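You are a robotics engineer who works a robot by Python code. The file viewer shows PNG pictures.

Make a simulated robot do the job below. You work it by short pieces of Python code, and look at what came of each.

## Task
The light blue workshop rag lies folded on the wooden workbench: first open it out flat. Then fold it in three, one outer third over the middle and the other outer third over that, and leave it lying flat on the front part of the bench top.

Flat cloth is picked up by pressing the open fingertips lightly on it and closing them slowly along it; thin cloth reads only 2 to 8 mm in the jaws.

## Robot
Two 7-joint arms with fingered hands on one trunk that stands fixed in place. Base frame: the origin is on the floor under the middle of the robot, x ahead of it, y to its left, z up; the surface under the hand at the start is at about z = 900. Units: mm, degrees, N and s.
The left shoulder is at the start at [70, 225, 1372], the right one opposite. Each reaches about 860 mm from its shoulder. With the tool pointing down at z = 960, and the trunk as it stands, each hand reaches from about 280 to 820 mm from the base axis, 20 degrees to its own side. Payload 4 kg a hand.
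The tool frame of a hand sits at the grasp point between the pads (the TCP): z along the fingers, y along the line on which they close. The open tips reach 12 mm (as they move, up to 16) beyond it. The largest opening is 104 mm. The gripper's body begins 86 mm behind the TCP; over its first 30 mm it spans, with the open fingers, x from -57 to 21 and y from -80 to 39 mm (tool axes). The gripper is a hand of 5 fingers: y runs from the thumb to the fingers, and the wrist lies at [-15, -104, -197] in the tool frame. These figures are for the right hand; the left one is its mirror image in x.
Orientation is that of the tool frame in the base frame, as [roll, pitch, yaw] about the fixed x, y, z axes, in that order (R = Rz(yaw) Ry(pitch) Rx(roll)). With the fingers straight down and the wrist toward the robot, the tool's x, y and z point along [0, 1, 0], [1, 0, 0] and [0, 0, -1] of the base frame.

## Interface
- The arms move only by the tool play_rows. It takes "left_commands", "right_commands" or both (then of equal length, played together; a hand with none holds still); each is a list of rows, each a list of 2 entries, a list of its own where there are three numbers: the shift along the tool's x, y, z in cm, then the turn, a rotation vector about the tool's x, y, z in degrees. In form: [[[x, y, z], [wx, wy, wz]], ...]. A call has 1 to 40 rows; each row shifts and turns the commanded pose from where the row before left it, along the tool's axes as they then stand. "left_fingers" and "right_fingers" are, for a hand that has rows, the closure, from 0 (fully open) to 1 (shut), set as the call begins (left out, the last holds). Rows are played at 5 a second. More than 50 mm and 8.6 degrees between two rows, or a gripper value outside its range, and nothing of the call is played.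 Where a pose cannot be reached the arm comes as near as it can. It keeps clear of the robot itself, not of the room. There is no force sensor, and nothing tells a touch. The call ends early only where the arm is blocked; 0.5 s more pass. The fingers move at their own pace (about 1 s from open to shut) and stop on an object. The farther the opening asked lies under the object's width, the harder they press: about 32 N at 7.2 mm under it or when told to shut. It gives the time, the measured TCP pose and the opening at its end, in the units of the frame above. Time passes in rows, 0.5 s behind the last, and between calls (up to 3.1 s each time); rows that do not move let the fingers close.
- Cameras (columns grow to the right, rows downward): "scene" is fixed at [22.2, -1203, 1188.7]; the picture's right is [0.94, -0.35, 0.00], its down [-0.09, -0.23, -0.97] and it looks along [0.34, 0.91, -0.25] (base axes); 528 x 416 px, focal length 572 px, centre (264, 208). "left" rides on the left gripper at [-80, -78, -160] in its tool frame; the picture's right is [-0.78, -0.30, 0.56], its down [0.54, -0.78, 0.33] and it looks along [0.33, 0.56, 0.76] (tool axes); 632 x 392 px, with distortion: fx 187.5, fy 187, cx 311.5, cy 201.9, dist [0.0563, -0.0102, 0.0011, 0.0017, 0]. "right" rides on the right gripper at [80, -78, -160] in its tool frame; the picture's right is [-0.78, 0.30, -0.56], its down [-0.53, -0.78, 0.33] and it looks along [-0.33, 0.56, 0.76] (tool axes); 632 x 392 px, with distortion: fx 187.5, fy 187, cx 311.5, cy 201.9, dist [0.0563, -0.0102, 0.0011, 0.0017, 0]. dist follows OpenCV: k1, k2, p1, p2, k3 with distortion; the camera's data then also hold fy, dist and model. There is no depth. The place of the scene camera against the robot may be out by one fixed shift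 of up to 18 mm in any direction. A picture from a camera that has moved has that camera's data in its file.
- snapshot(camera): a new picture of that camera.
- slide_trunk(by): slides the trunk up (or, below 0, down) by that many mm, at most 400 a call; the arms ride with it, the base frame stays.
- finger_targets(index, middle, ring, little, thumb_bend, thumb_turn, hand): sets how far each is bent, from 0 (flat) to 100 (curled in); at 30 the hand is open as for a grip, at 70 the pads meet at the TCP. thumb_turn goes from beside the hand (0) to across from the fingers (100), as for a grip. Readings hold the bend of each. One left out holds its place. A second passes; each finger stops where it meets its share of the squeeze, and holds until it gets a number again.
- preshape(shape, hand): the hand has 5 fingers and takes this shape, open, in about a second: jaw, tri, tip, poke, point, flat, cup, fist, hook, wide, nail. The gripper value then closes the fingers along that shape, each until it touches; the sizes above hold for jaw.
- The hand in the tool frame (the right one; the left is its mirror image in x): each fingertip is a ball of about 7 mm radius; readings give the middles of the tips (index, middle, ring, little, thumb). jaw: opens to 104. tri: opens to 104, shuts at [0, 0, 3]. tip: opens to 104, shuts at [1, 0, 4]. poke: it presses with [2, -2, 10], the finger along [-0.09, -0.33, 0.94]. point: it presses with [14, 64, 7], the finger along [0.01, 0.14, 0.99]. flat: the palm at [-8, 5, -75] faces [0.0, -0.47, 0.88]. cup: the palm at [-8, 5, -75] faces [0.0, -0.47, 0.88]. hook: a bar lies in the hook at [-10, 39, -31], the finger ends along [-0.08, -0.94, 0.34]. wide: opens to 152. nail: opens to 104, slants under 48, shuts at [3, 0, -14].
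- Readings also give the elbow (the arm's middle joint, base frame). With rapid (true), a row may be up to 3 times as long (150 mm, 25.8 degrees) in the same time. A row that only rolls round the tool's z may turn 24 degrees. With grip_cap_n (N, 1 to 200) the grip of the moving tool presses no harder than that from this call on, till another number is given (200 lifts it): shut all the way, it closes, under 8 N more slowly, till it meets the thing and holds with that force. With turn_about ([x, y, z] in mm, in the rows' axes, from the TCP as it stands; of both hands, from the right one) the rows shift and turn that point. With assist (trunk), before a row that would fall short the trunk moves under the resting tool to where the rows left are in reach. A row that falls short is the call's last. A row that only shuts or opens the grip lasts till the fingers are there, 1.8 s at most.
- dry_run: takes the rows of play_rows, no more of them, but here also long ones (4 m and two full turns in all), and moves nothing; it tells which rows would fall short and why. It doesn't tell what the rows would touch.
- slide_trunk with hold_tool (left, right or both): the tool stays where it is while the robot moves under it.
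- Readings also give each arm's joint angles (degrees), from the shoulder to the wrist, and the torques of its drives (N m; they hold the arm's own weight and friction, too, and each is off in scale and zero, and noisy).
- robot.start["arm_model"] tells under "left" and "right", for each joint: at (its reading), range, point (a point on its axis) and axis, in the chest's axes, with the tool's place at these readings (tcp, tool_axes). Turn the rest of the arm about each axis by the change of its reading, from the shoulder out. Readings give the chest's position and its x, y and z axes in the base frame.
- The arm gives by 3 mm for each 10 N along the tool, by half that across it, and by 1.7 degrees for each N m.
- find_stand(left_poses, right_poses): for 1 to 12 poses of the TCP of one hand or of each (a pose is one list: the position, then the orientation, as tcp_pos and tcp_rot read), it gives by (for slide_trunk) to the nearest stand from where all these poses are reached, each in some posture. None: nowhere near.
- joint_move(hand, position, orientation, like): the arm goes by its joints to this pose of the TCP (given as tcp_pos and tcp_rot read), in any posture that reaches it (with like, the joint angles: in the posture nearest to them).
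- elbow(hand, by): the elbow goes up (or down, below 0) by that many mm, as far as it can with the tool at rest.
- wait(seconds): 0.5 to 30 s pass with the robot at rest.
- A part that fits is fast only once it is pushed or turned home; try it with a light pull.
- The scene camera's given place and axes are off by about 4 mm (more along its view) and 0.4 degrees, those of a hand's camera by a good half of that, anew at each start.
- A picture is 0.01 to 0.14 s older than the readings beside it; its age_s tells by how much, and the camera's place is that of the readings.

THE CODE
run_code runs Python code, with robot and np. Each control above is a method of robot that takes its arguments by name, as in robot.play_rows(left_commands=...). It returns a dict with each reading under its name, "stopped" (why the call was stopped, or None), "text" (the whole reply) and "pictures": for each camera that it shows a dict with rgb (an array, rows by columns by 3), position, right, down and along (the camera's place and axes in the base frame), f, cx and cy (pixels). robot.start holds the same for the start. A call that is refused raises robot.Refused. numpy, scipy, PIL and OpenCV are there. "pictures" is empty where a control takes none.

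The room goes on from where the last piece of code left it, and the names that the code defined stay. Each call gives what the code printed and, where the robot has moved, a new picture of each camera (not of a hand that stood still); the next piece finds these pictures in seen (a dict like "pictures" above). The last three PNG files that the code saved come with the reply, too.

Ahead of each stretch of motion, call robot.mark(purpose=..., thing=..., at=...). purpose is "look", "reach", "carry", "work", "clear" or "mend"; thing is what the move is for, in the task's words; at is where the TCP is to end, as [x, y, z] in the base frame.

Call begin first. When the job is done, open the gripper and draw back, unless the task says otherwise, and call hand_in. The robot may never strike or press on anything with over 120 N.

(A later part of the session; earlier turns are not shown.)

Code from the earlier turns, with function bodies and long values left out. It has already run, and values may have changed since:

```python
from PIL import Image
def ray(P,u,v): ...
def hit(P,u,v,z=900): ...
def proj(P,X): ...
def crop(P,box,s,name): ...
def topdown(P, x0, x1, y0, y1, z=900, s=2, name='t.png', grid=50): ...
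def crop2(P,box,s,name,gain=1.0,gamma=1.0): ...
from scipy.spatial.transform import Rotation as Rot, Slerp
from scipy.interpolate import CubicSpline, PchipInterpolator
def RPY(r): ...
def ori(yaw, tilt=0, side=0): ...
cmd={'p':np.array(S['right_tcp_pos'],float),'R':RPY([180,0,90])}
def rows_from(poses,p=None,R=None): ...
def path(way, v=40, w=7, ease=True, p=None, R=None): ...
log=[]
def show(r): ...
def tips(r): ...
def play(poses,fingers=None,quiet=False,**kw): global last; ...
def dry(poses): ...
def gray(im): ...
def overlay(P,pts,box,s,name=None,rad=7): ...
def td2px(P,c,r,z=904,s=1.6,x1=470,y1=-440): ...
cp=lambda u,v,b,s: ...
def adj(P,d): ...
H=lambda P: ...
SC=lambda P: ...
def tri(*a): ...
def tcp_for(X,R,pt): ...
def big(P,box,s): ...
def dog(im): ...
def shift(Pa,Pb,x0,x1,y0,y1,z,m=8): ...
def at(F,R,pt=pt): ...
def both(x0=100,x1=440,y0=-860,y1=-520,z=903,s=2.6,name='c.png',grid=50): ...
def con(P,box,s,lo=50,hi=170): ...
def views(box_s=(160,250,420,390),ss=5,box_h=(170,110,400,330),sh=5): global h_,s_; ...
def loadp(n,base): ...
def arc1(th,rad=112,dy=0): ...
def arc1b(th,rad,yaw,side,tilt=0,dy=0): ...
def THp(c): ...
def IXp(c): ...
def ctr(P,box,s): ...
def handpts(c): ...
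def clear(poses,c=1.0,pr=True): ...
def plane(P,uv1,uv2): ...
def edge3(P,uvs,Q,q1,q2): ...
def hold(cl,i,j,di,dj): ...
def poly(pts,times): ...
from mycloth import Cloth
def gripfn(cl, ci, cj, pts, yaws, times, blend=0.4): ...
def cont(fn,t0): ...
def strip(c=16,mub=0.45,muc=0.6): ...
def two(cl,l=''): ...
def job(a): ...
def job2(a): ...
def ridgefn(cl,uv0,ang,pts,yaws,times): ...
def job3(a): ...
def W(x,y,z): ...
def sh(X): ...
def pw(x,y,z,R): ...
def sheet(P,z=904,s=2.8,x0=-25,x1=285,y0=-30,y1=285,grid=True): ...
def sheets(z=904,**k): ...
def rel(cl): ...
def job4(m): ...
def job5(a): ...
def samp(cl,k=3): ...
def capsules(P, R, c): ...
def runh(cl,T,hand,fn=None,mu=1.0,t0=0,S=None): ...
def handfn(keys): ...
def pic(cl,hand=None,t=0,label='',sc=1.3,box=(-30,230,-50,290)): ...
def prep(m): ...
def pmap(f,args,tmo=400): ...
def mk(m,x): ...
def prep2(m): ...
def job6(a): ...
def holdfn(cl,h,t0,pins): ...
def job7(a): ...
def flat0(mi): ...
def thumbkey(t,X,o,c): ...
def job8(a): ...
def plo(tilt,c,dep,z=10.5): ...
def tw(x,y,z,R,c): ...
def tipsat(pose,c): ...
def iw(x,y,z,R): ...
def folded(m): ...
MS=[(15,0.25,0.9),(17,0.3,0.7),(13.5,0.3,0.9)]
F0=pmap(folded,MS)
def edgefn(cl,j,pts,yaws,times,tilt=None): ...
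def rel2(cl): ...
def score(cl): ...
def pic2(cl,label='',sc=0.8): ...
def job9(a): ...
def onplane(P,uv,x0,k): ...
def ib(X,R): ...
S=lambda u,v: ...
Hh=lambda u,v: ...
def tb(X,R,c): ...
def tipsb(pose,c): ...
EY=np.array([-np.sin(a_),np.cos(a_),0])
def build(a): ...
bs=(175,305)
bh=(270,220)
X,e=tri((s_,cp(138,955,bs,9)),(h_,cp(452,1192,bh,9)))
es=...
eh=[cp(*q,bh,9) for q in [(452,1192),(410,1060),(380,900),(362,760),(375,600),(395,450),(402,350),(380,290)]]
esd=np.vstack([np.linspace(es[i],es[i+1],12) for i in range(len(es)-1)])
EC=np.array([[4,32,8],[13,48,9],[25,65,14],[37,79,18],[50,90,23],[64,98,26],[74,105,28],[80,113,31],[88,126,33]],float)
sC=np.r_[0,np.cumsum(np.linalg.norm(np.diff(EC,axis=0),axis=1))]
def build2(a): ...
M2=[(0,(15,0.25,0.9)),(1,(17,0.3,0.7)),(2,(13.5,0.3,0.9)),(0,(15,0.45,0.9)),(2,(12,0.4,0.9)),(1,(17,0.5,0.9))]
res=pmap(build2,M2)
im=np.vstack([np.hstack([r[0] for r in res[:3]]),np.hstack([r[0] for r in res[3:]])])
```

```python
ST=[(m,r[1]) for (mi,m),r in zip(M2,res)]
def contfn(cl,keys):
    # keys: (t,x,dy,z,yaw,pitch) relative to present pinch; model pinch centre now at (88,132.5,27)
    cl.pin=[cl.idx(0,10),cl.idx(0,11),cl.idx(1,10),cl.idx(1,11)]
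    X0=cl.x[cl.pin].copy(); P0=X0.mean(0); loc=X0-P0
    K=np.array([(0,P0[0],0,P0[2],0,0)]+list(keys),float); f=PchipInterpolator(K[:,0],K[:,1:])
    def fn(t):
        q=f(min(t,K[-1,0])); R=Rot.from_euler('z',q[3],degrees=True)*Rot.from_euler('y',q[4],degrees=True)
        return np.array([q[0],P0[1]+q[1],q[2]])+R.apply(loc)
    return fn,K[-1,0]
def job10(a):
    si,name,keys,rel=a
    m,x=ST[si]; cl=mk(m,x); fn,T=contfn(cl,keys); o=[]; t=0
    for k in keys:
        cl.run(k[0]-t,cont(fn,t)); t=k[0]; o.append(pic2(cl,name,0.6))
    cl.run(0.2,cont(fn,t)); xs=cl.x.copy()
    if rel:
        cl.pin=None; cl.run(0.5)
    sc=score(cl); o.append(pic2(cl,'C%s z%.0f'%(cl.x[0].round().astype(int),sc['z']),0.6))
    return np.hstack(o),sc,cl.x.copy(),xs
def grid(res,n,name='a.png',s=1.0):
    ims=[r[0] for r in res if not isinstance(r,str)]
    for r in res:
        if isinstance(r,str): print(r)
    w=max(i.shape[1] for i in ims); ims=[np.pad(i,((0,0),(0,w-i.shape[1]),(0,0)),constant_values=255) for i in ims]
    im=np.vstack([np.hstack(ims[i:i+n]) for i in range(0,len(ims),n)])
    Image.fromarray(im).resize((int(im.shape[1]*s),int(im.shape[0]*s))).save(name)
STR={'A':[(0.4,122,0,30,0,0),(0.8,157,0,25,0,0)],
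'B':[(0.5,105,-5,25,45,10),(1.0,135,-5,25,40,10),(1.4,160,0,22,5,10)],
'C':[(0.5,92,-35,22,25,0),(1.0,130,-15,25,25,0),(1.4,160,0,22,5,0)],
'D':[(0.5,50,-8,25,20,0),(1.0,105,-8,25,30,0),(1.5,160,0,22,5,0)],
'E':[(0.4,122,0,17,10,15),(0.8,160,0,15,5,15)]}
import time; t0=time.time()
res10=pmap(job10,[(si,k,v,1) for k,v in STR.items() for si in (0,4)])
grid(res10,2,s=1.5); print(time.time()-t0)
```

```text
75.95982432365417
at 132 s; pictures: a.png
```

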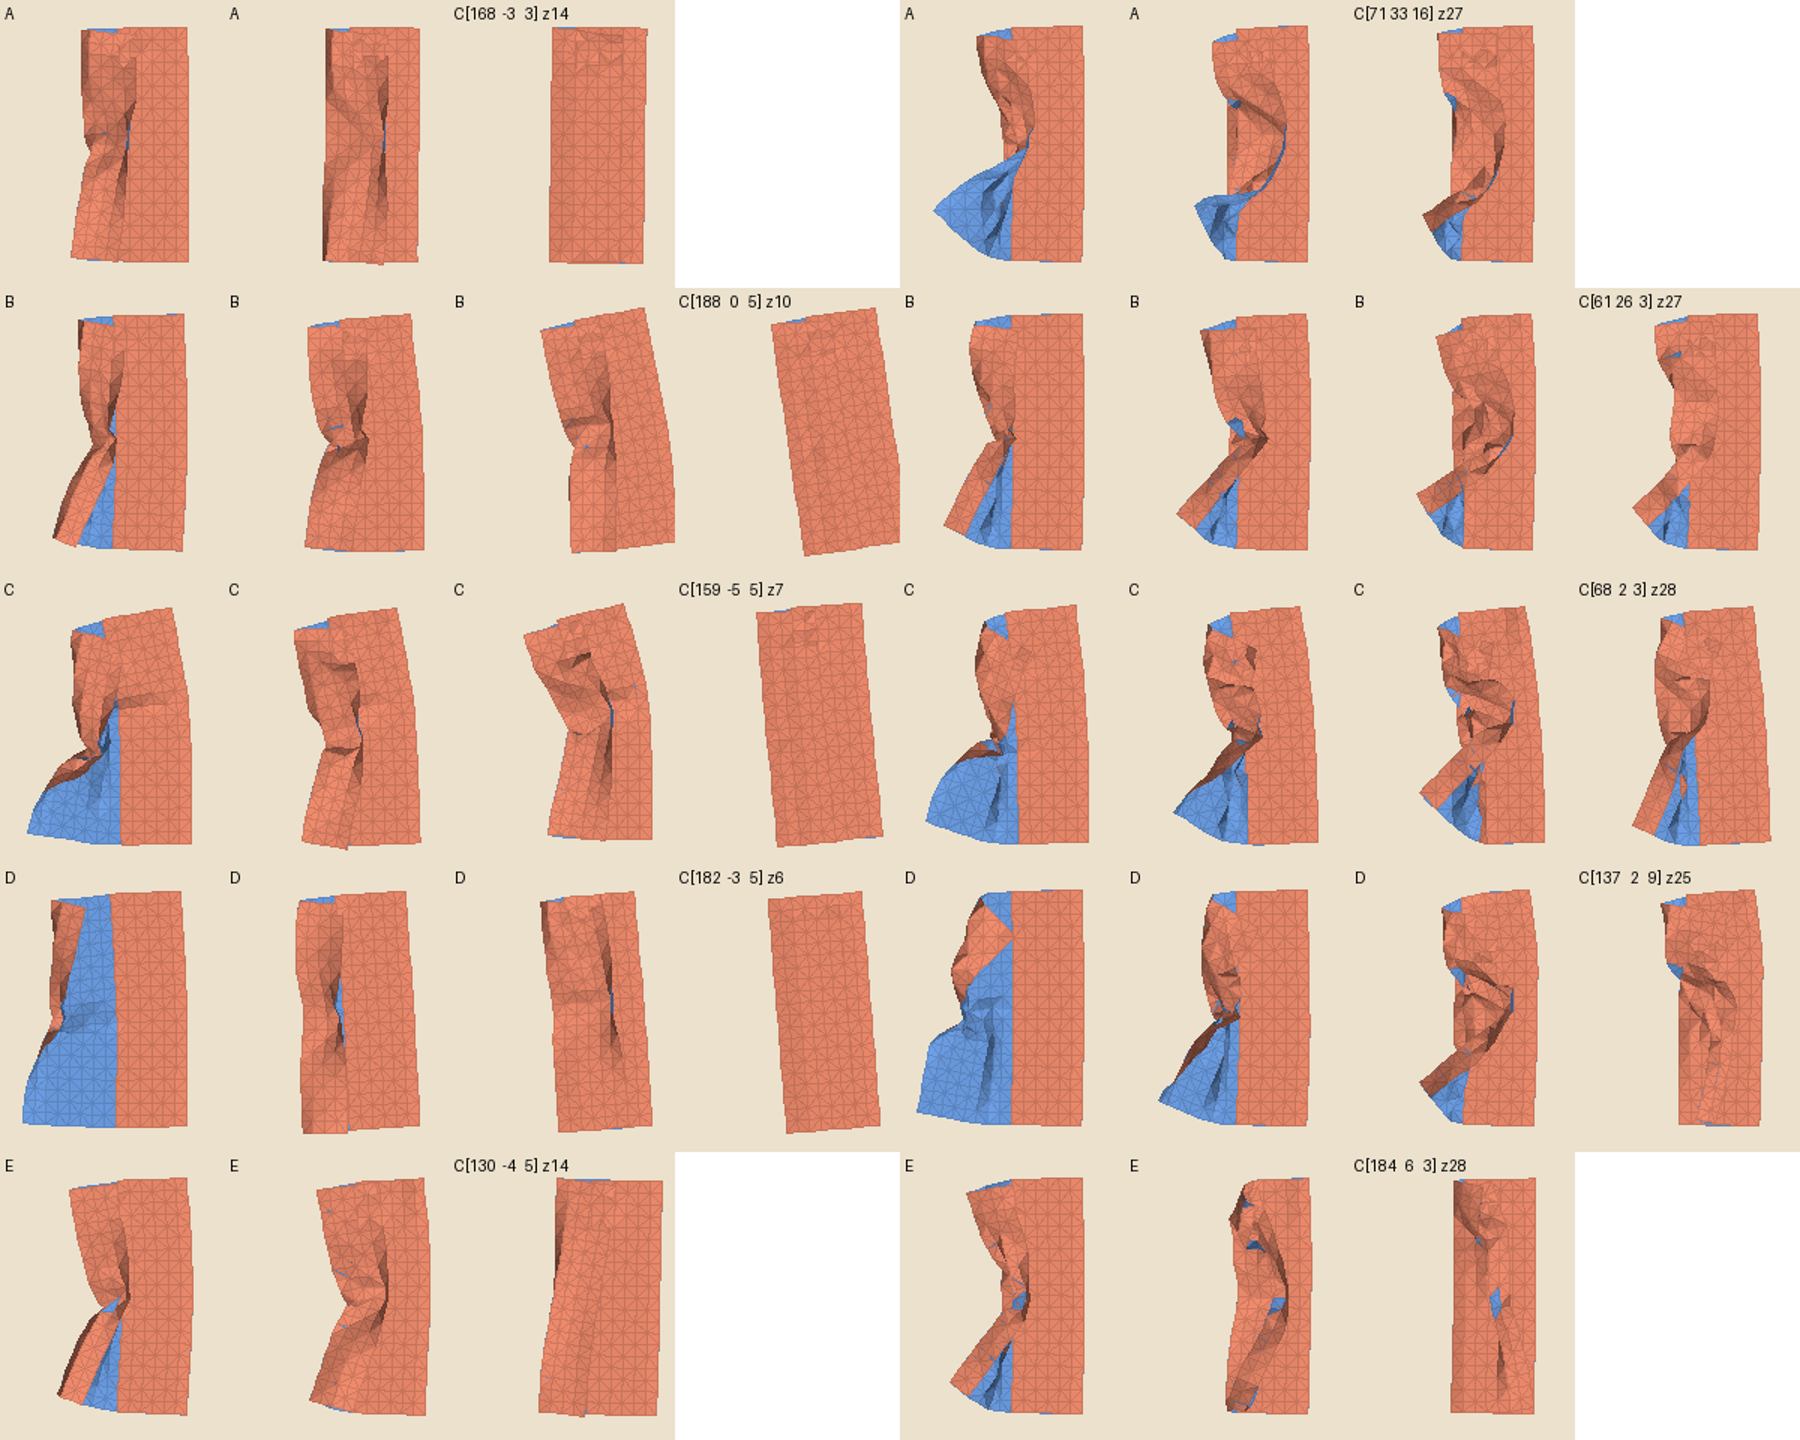

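```python
robot.mark(purpose="work", thing="light blue workshop rag", at=[float(v) for v in cmd['p']])
last=robot.finger_targets(hand='right',middle=57,index=72,thumb_bend=72); log.append(last); show(last)
print(np.round([sh(t) for t in tips(last)],1))
views(box_s=(150,270,420,416),ss=5,box_h=(130,90,470,370),sh=4)
sheets(906)
```

```text
t 133.2 stopped None tcp [180.5, -708.6, 934.0] [-178.0, 14.0, 93.3] w 0.7 cmd [ 180.3 -711.3  934.1]
  joints [-47.1, 37.8, 55.2, 80.5, 83.4, -50.7, -67.3] elbow [-107.5, -442.4, 1192.1] chest [0.0, 0.2, 1372.5]
  torq [-3.75, 11.19, 6.69, 3.66, 0.52, 0.46, -0.18] bend [69.0, 66.0, 56.0, 56.0, 73.0, 100.0]
  tips(base) [[188.3, -704.1, 927.6], [192.0, -719.3, 931.3], [208.3, -733.9, 939.9], [211.4, -746.0, 955.1], [173.5, -710.3, 931.2]]
[[ 96.4 130.8  25.6]
 [ 99.5 115.5  29.3]
 [115.2 100.2  37.9]
 [117.9  88.   53.1]
 [ 81.3 125.1  29.2]]
at 133 s; pictures: scene, a.png, b.png, c.png
```

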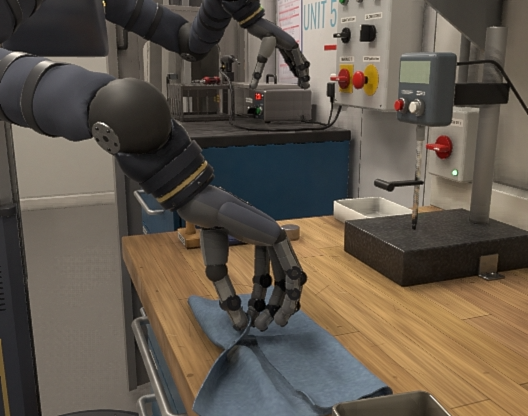

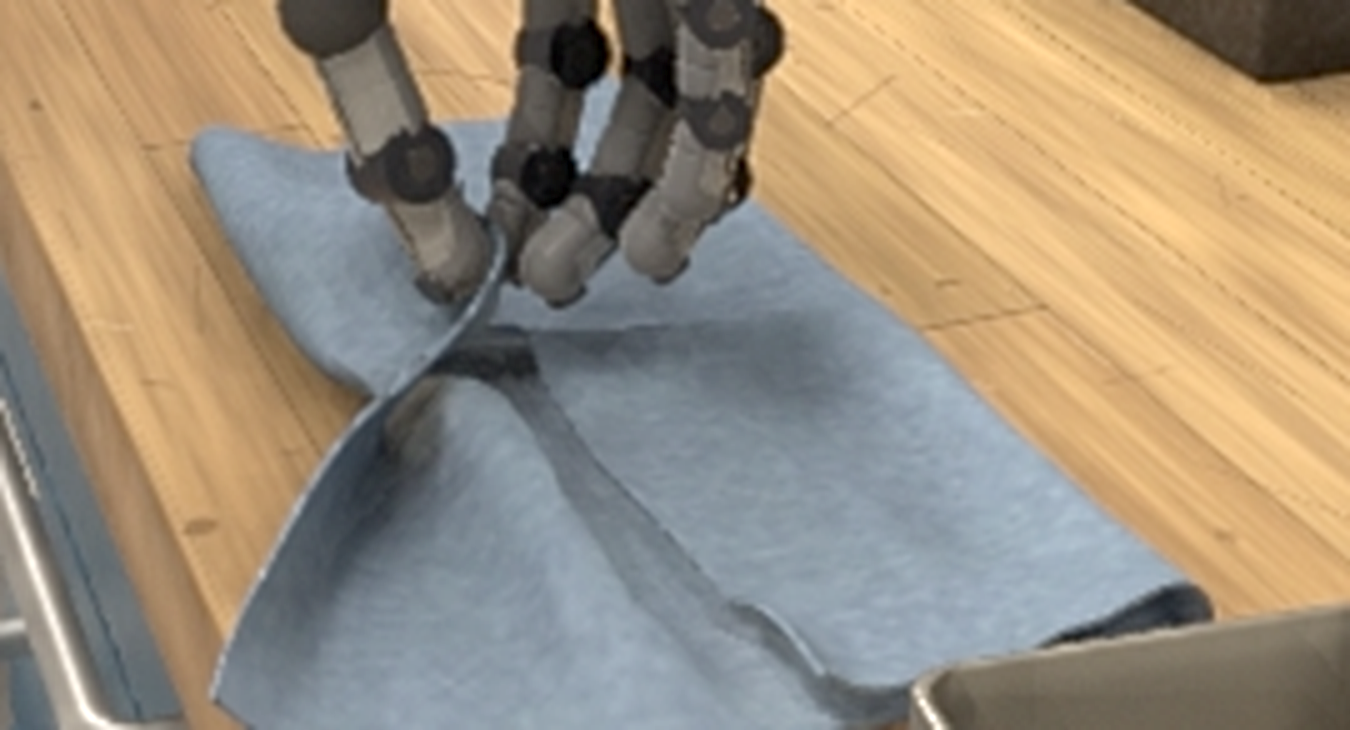

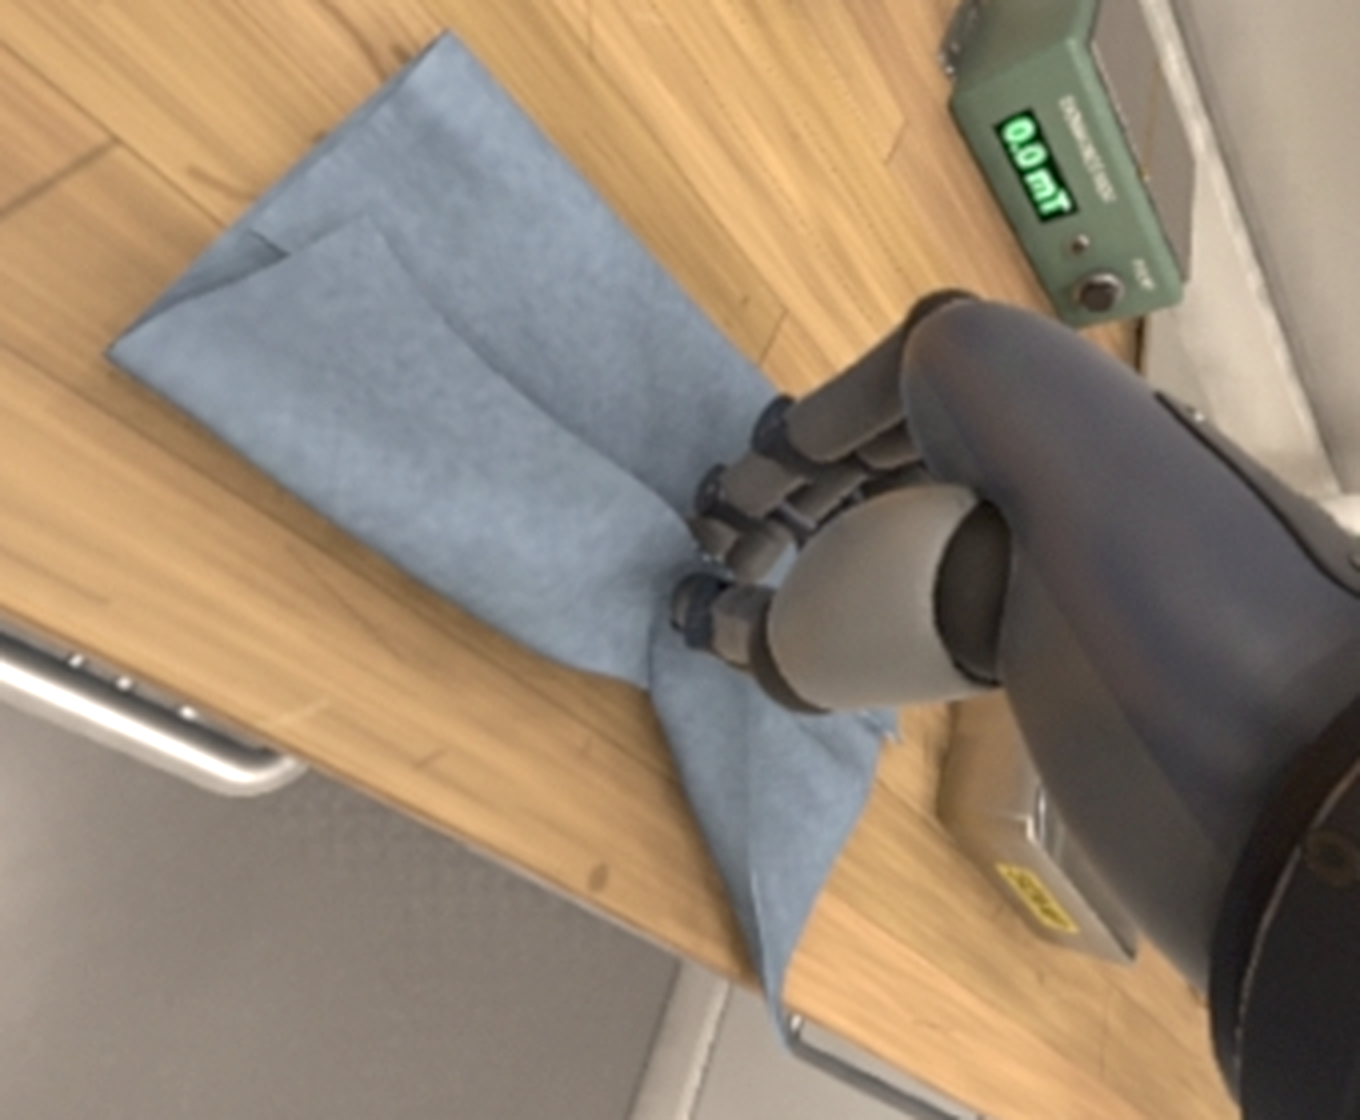

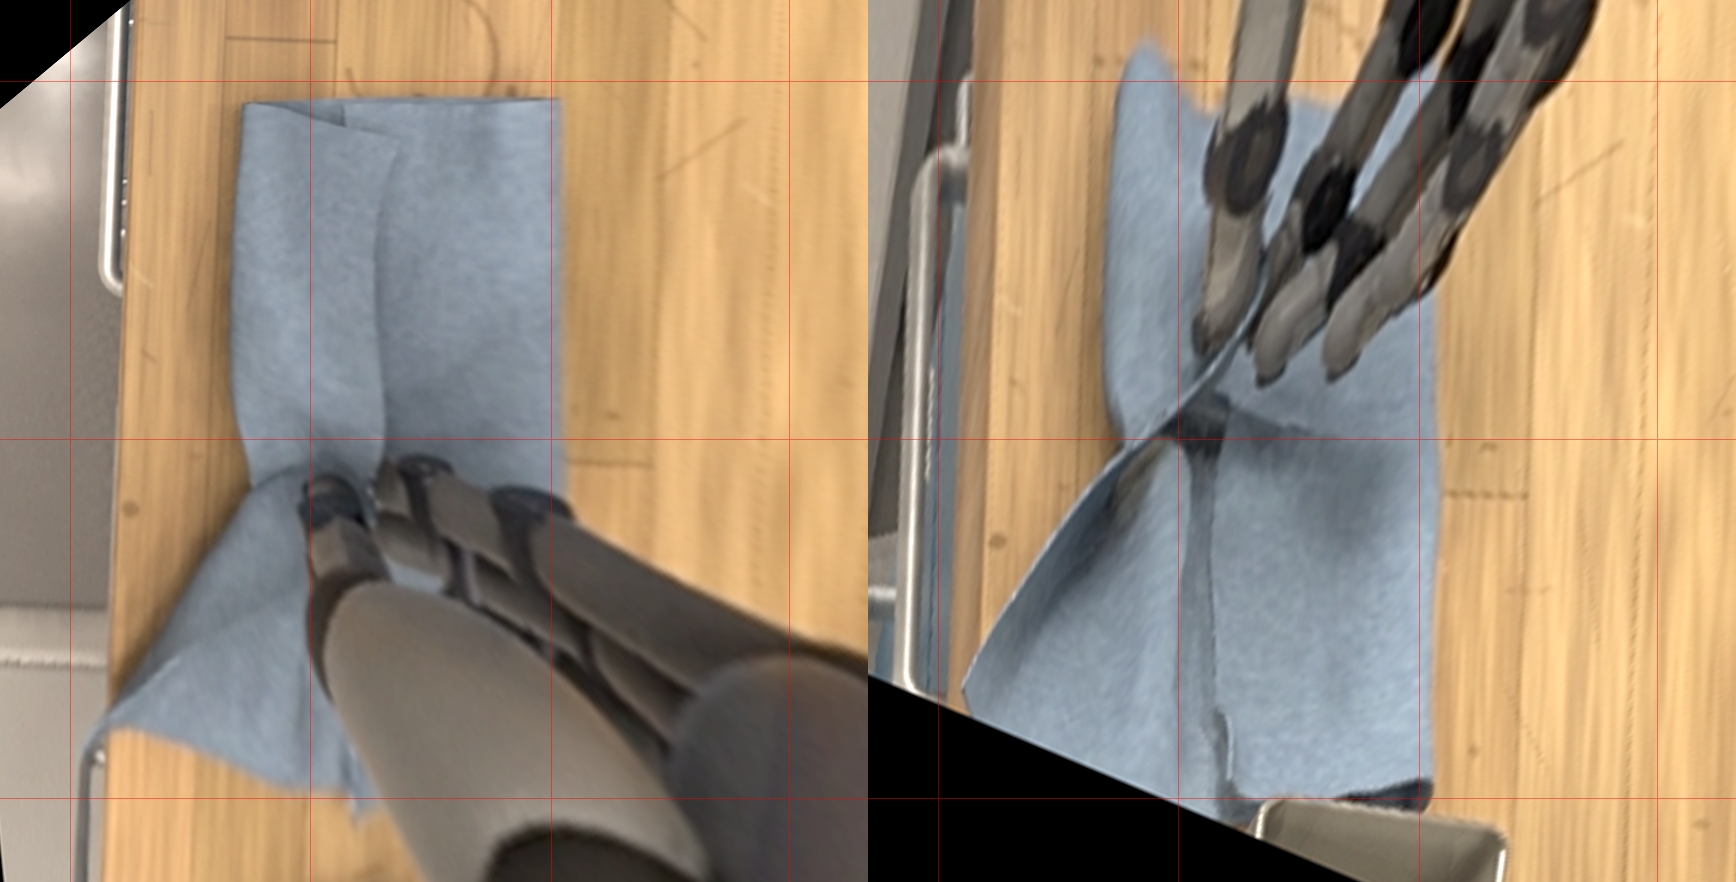

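```python
X,e=tri((s_,cp(212,695,(150,270),5)),(h_,cp(785,1045,(130,90),4))); print('C',sh(X).round(1),e)
STR={'A':[(0.4,122,0,30,0,0),(0.8,157,0,25,0,0)],
'F':[(0.4,112,-3,26,20,15),(0.8,135,-3,26,15,15),(1.2,160,0,22,0,15)],
'G':[(0.4,100,-3,22,20,35),(0.8,130,-3,22,15,35),(1.2,163,0,18,0,35)],
'H':[(0.4,75,-6,22,25,20),(0.8,115,-3,24,20,20),(1.2,160,0,22,0,15)]}
t0=time.time()
res10=pmap(job10,[(si,k,v,1) for k,v in STR.items() for si in (2,3,4)])
grid(res10,3,s=1.05); print(time.time()-t0)
```

```text
C [ 5.5 28.6 12.2] [0.0, 0.0]
96.47389507293701
at 133 s; pictures: a.png
```

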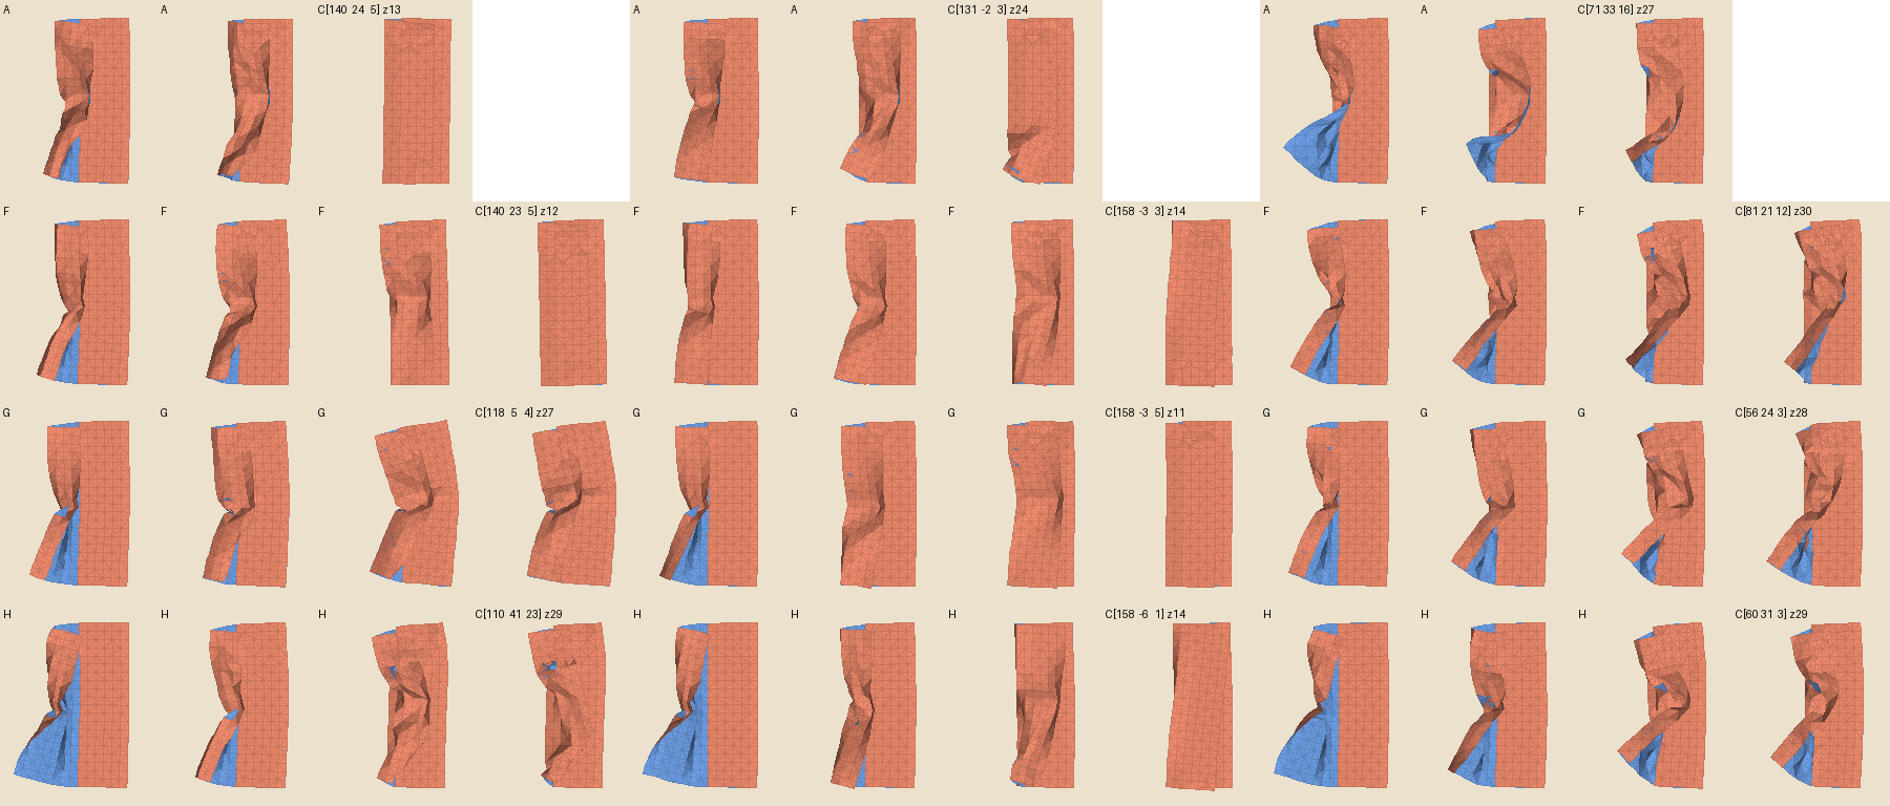

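```python
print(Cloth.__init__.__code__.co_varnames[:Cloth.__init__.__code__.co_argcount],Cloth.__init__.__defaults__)
cl=Cloth(21,21); print({k:(v if np.isscalar(v) else np.shape(v)) for k,v in cl.__dict__.items() if not hasattr(v,'toarray')})
M3=[(2,(12,0.4,0.9)),(2,(12,0.25,0.7)),(2,(13,0.4,0.6)),(2,(13.5,0.5,0.9))]
def clean(a):
    mi,m,z=a
    cl=mk(m,F0[mi]); cl.run(0.3)
    fn,T=edgefn(cl,10,[(45,-4,z),(88,-4,z),(125,-4,z),(158,-4,z-3)],[0,0,0,0],[0.4,0.8,1.2,1.6]); o=[]; t=0
    for s in (0.8,1.2,1.6,2.1):
        cl.run(s-t,cont(fn,t)); t=s; o.append(pic2(cl,str(m),0.6))
    cl.pin=None; cl.run(0.5); sc=score(cl); o.append(pic2(cl,'C%s z%.0f'%(cl.x[0].round().astype(int),sc['z']),0.6))
    return np.hstack(o),sc
t0=time.time()
r_=pmap(clean,[(mi,m,z) for mi,m in M3 for z in (20,27)]); grid(r_,2,s=1.2); print(time.time()-t0)
```

```text
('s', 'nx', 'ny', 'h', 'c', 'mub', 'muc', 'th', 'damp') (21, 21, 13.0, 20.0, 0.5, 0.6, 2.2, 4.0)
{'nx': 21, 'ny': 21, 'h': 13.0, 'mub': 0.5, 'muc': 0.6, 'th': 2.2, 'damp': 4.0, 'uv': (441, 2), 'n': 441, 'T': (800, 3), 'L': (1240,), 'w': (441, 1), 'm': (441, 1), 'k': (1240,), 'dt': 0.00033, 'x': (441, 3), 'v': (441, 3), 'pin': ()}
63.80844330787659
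at 133 s; pictures: a.png
```

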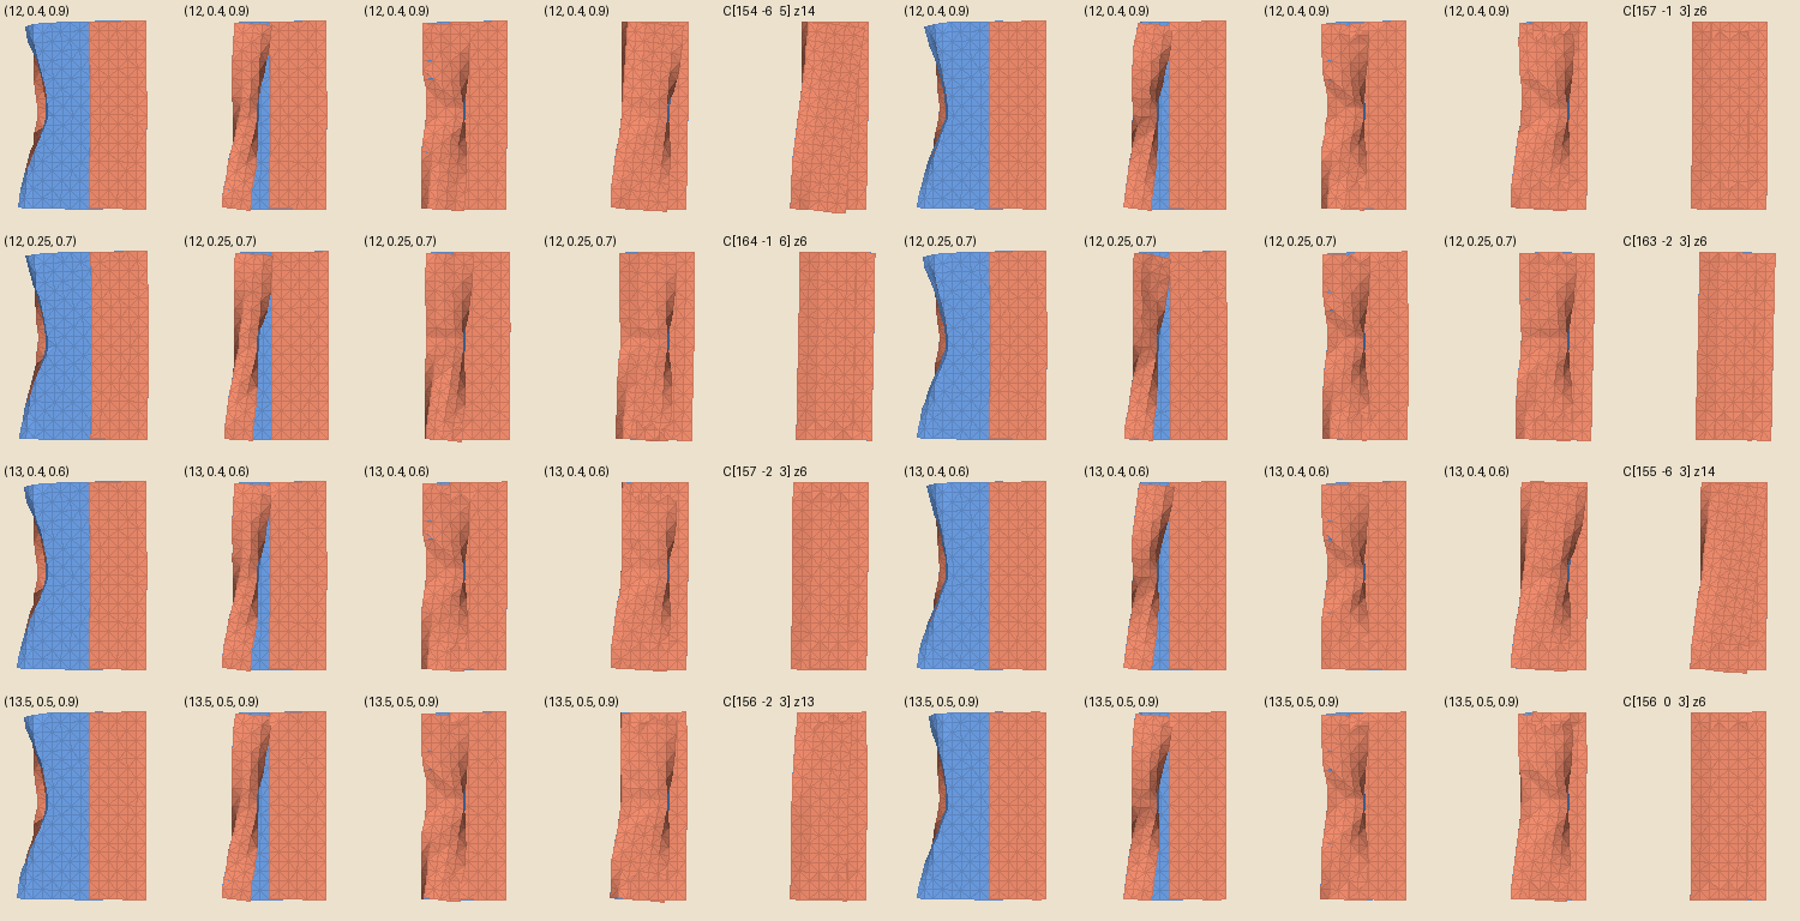

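```python
def soft(m):
    cl=mk(m,ST[0][1]); fn,T=contfn(cl,[(0.5,88,0,27,0,0)]); cl.run(0.6,fn); return pic2(cl,'C%s'%cl.x[0].round()),cl.x.copy()
M4=[(12,0.4,0.9),(11,0.3,0.8),(12.5,0.25,0.7),(10,0.4,0.9)]
r4=pmap(soft,M4); ST+= [(m,r[1]) for m,r in zip(M4,r4)]
Image.fromarray(np.hstack([r[0] for r in r4])).save('b.png')
STR={'A':[(0.4,122,0,28,0,0),(0.8,158,0,24,0,0)],
'b25':[(0.7,25,0,20,0,0),(1.2,70,0,25,8,0),(1.6,115,0,26,5,0),(2.0,158,0,24,0,0)],
'b40':[(0.6,40,0,20,10,0),(1.0,75,0,24,15,0),(1.4,115,0,26,8,0),(1.8,158,0,24,0,0)],
'b55':[(0.5,55,-5,18,15,0),(0.9,85,-3,22,20,0),(1.3,120,0,26,10,0),(1.7,158,0,24,0,0)]}
t0=time.time()
res10=pmap(job10,[(si,k,v,1) for k,v in STR.items() for si in (6,7,8)],tmo=600)
grid(res10,3,s=0.85); print(time.time()-t0)
```

```text
91.16444420814514
at 133 s; pictures: b.png, a.png
```

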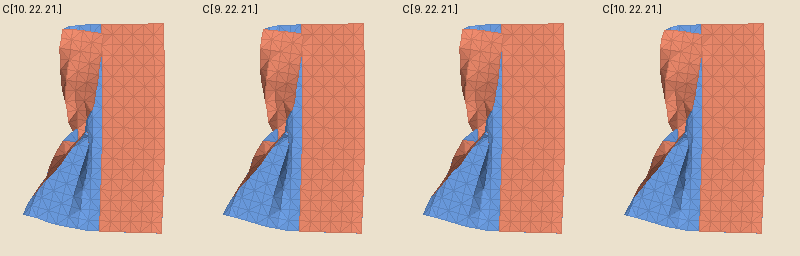

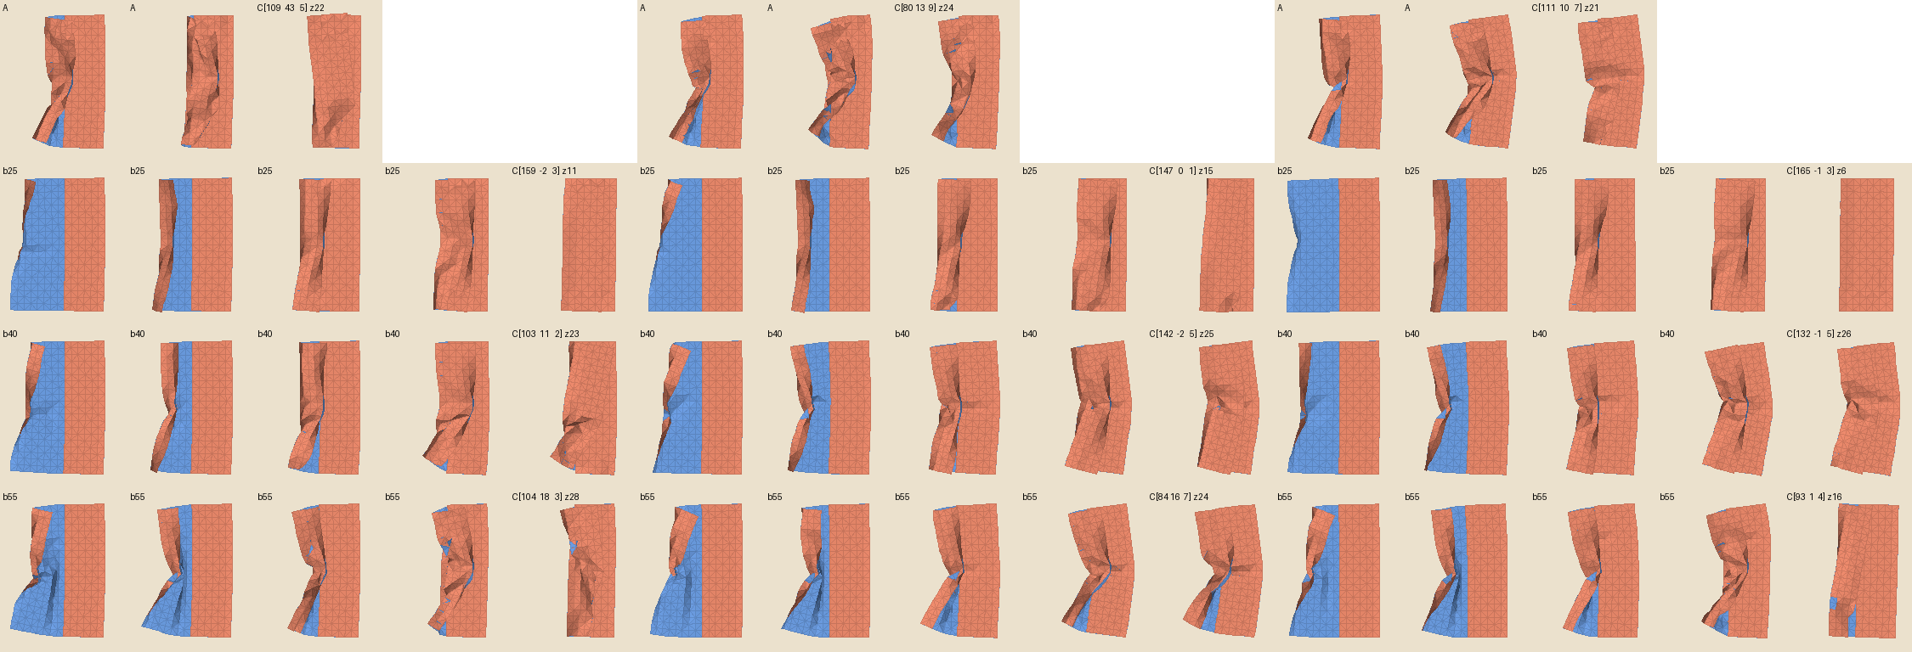

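```python
for q in [(495,225),(500,260),(485,300),(455,335)]:
    o,d=ray(s_,*cp(*q,(150,270),5)); 
    print(q,[sh(o+d*((W(88,y,0)-o)@EY)/(d@EY)).round(1).tolist() for y in (128,120)])
def back(si):
    m,x=ST[si]; cl=mk(m,x); fn,T=contfn(cl,[(0.8,24,0,21,0,0)]); cl.run(1.1,fn); return pic2(cl),cl.x.copy()
rb=pmap(back,[7,9]); SB=[(ST[7][0],rb[0][1]),(ST[9][0],rb[1][1])]
def fwd(a):
    si,z,pit,yaw=a
    m,x=SB[si]; cl=mk(m,x); fn,T=contfn(cl,[(0.35,45,0,z,yaw,pit),(0.9,90,0,max(z,24),yaw,pit)]); cl.run(1.05,fn)
    return pic2(cl,'z%d p%d y%d C%d D%d'%(z,pit,yaw,cl.x[0,0],cl.x[20,0]),0.7),cl.x.copy()
t0=time.time()
A_=[(1,z,p,y) for z in (19,26,33) for p,y in ((-15,0),(0,0),(15,0),(30,0),(0,15),(15,15),(0,30),(0,-15))]
rf=pmap(fwd,A_,tmo=600); grid(rf,8,s=1.3); print(time.time()-t0)
```

```text
(495, 225) [[93.0, 128.0, 35.2], [89.9, 120.0, 39.2]]
(500, 260) [[94.1, 128.0, 27.4], [90.9, 120.0, 31.5]]
(485, 300) [[90.8, 128.0, 19.3], [87.7, 120.0, 23.5]]
(455, 335) [[84.3, 128.0, 12.9], [81.3, 120.0, 17.2]]
92.88787460327148
at 133 s; pictures: a.png
```

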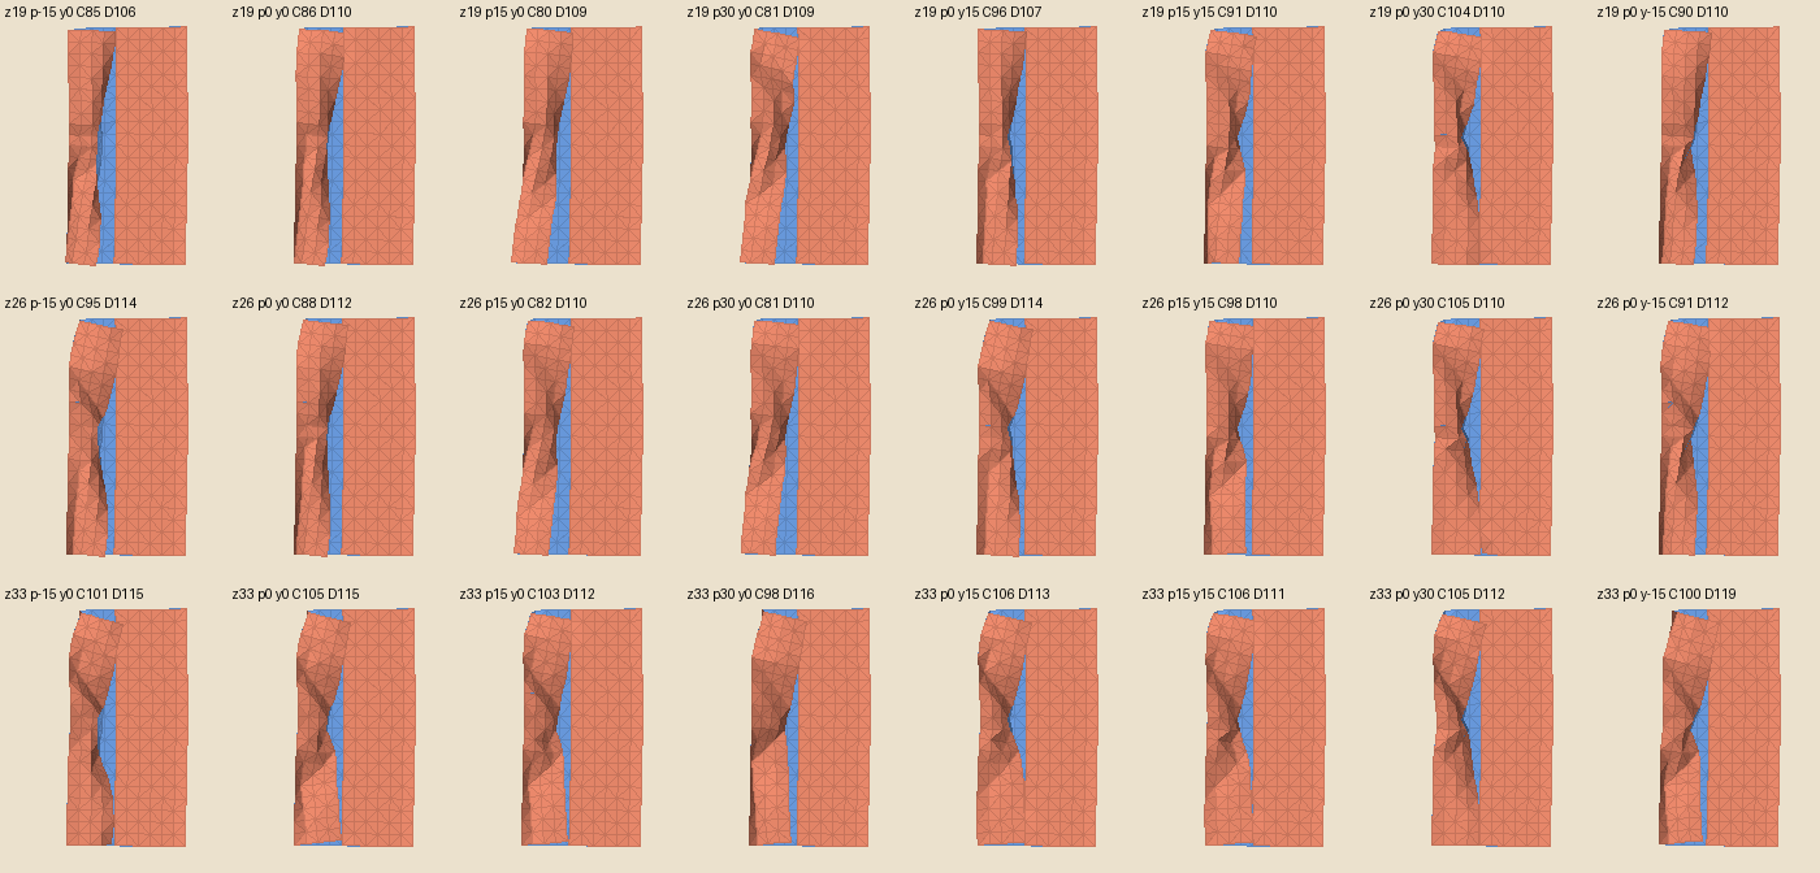

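```python
for r in log[-7:]:
    print(r['time'] if 'time' in r else '', np.round([sh(t) for t in tips(r)][0]), np.round([sh(t) for t in tips(r)][4]), r['right_tcp_rot'])
cl=mk(MS[0],F0[0]); print(np.unique(cl.L.round(1)),np.unique(cl.k.round(1))[:10], cl.m.max())
def mk2(m,x):
    cl=mk(m,x); cl.k=cl.k.copy(); cl.k[cl.L>14]*=m[3]; return cl
def vfold(a):
    m,z,vn,vf=a
    cl=mk2(m,F0[2]); cl.run(0.2)
    js=(9,10,11); cl.pin=[cl.idx(i,j) for i in (0,1) for j in js]
    X0=cl.x[cl.pin].copy(); P0=X0.mean(0); loc0=X0-P0
    f=PchipInterpolator([0,0.4,0.9,1.4],np.array([P0,P0+[11,0,12],[48,P0[1]-3,z],[88,P0[1]-3,z]]))
    def fn(t):
        t=min(t,1.4); s=min(1,t/0.4); loc=loc0.copy()
        for k,(i,j) in enumerate([(i,j) for i in (0,1) for j in js]):
            an=np.radians({9:vn,10:0,11:vf}[j])*s; d=13*(j-10)
            loc[k,1]=d*np.cos(an); loc[k,2]=-abs(d)*np.sin(an)
        return f(t)+Rot.from_euler('y',85*s,degrees=True).apply(loc)
    cl.run(1.7,fn)
    return pic2(cl,'%s v%d,%d C%s'%((m[0],m[1],m[3]),vn,vf,cl.x[0].round().astype(int)),0.9),cl.x.copy()
t0=time.time()
A_=[((14,0.3,0.8,ks),30,vn,vf) for ks in (1,0.05,0.01,0.002) for vn,vf in ((0,0),(25,0),(50,0),(50,25))]
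rv=pmap(vfold,A_,tmo=600); grid(rv,8,s=1.05); print(time.time()-t0)
```

```text
[ 30. 125.   5.] [-16. 138. -14.] [152.6, 12.3, 63.5]
 [ 60. 115.   8.] [  7. 131. -23.] [147.5, 11.7, 62.4]
 [ 70. 112.   9.] [ 10. 131.   8.] [175.9, 14.0, 68.7]
 [ 49. 123.  12.] [ 18. 131.  12.] [175.8, 14.0, 68.8]
 [ 35. 128.  11.] [ 14. 131.  11.] [175.8, 14.0, 68.8]
 [ 93. 132.  26.] [ 83. 126.  29.] [-177.9, 14.2, 93.3]
 [ 96. 131.  26.] [ 81. 125.  29.] [-178.0, 14.0, 93.3]
[13.  18.4] [125000. 500000.] 1.0
117.47300028800964
at 133 s; pictures: a.png
```

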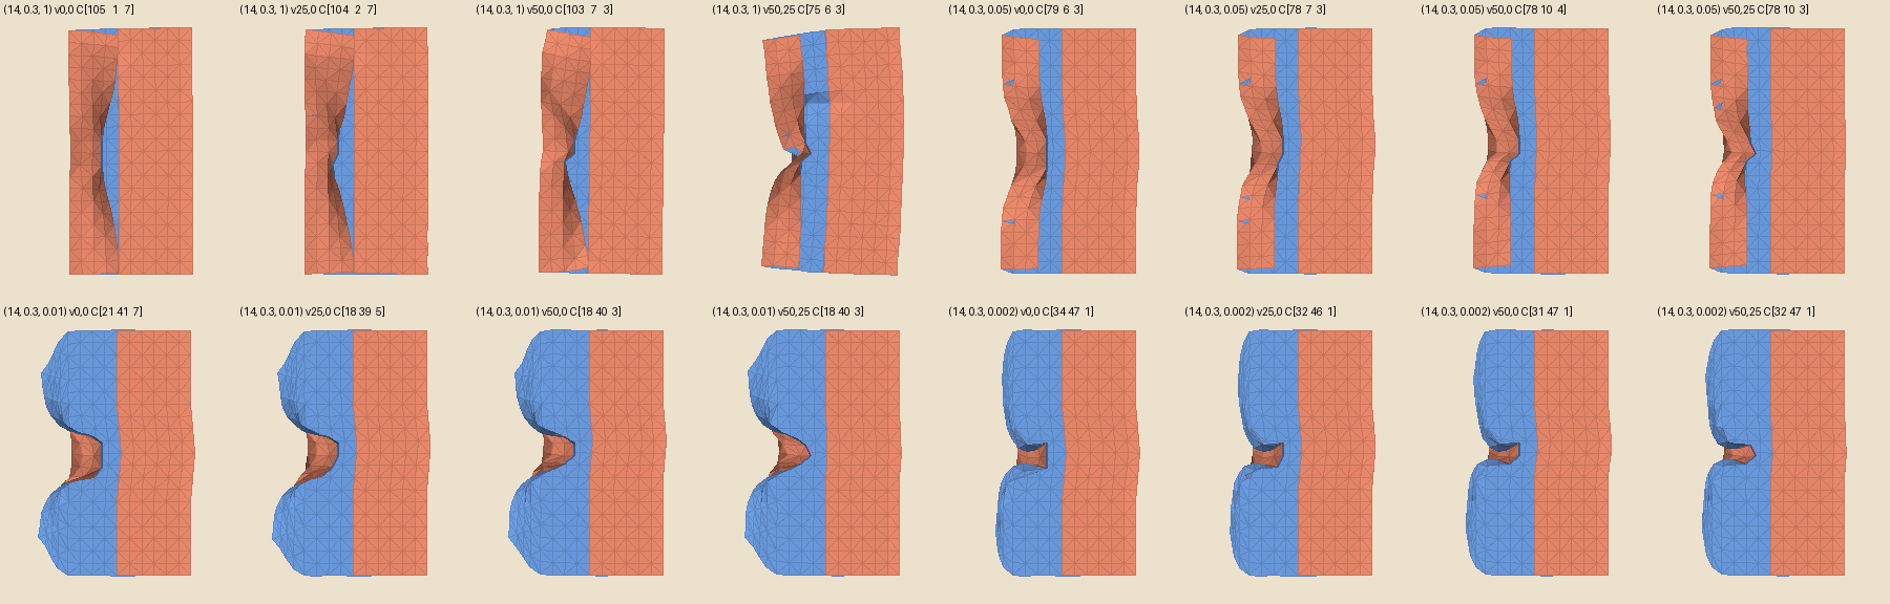

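```python
R_=ori(93,-2,-14)
pB=path([pw(52,126,27,R_),pw(23,127,22,R_)],v=18)
d=robot.dry_run(right_commands=rows_from(pB)); print(len(pB),d['text'][:100]); clear(pB)
assert 'every row is in reach' in d['text']
robot.mark(purpose="mend", thing="light blue workshop rag", at=[float(v) for v in pB[-1][0]])
play(pB); print(np.round([sh(t) for t in tips(last)],1))
views(box_s=(130,270,420,416),ss=5,box_h=(130,70,470,370),sh=4)
sheets(906)
```

```text
6 every row is in reach
right fingertips at the last pose, as now bent (base frame): [[122.0, -705.0, 
{}
t 135.0 stopped None tcp [115.2, -711.4, 927.5] [-178.0, 14.1, 93.3] w 0.2 cmd [ 115.4 -712.8  928.1]
  joints [-50.4, 32.5, 60.9, 78.2, 88.8, -53.8, -78.0] elbow [-131.6, -417.8, 1191.6] chest [-0.1, 0.2, 1372.5]
  torq [-5.66, 10.12, 6.53, 3.43, 0.61, 0.32, -0.14] bend [69.0, 56.0, 56.0, 56.0, 73.0, 100.0]
  tips(base) [[123.0, -706.9, 921.1], [141.4, -721.6, 924.9], [143.0, -736.7, 933.4], [146.1, -748.8, 948.7], [109.3, -713.9, 925.3]]
[[ 31.  130.5  19.1]
 [ 48.8 115.1  22.9]
 [ 49.9  99.9  31.4]
 [ 52.5  87.7  46.7]
 [ 17.1 124.   23.3]]
at 135 s; pictures: scene, right, a.png, b.png, c.png
```

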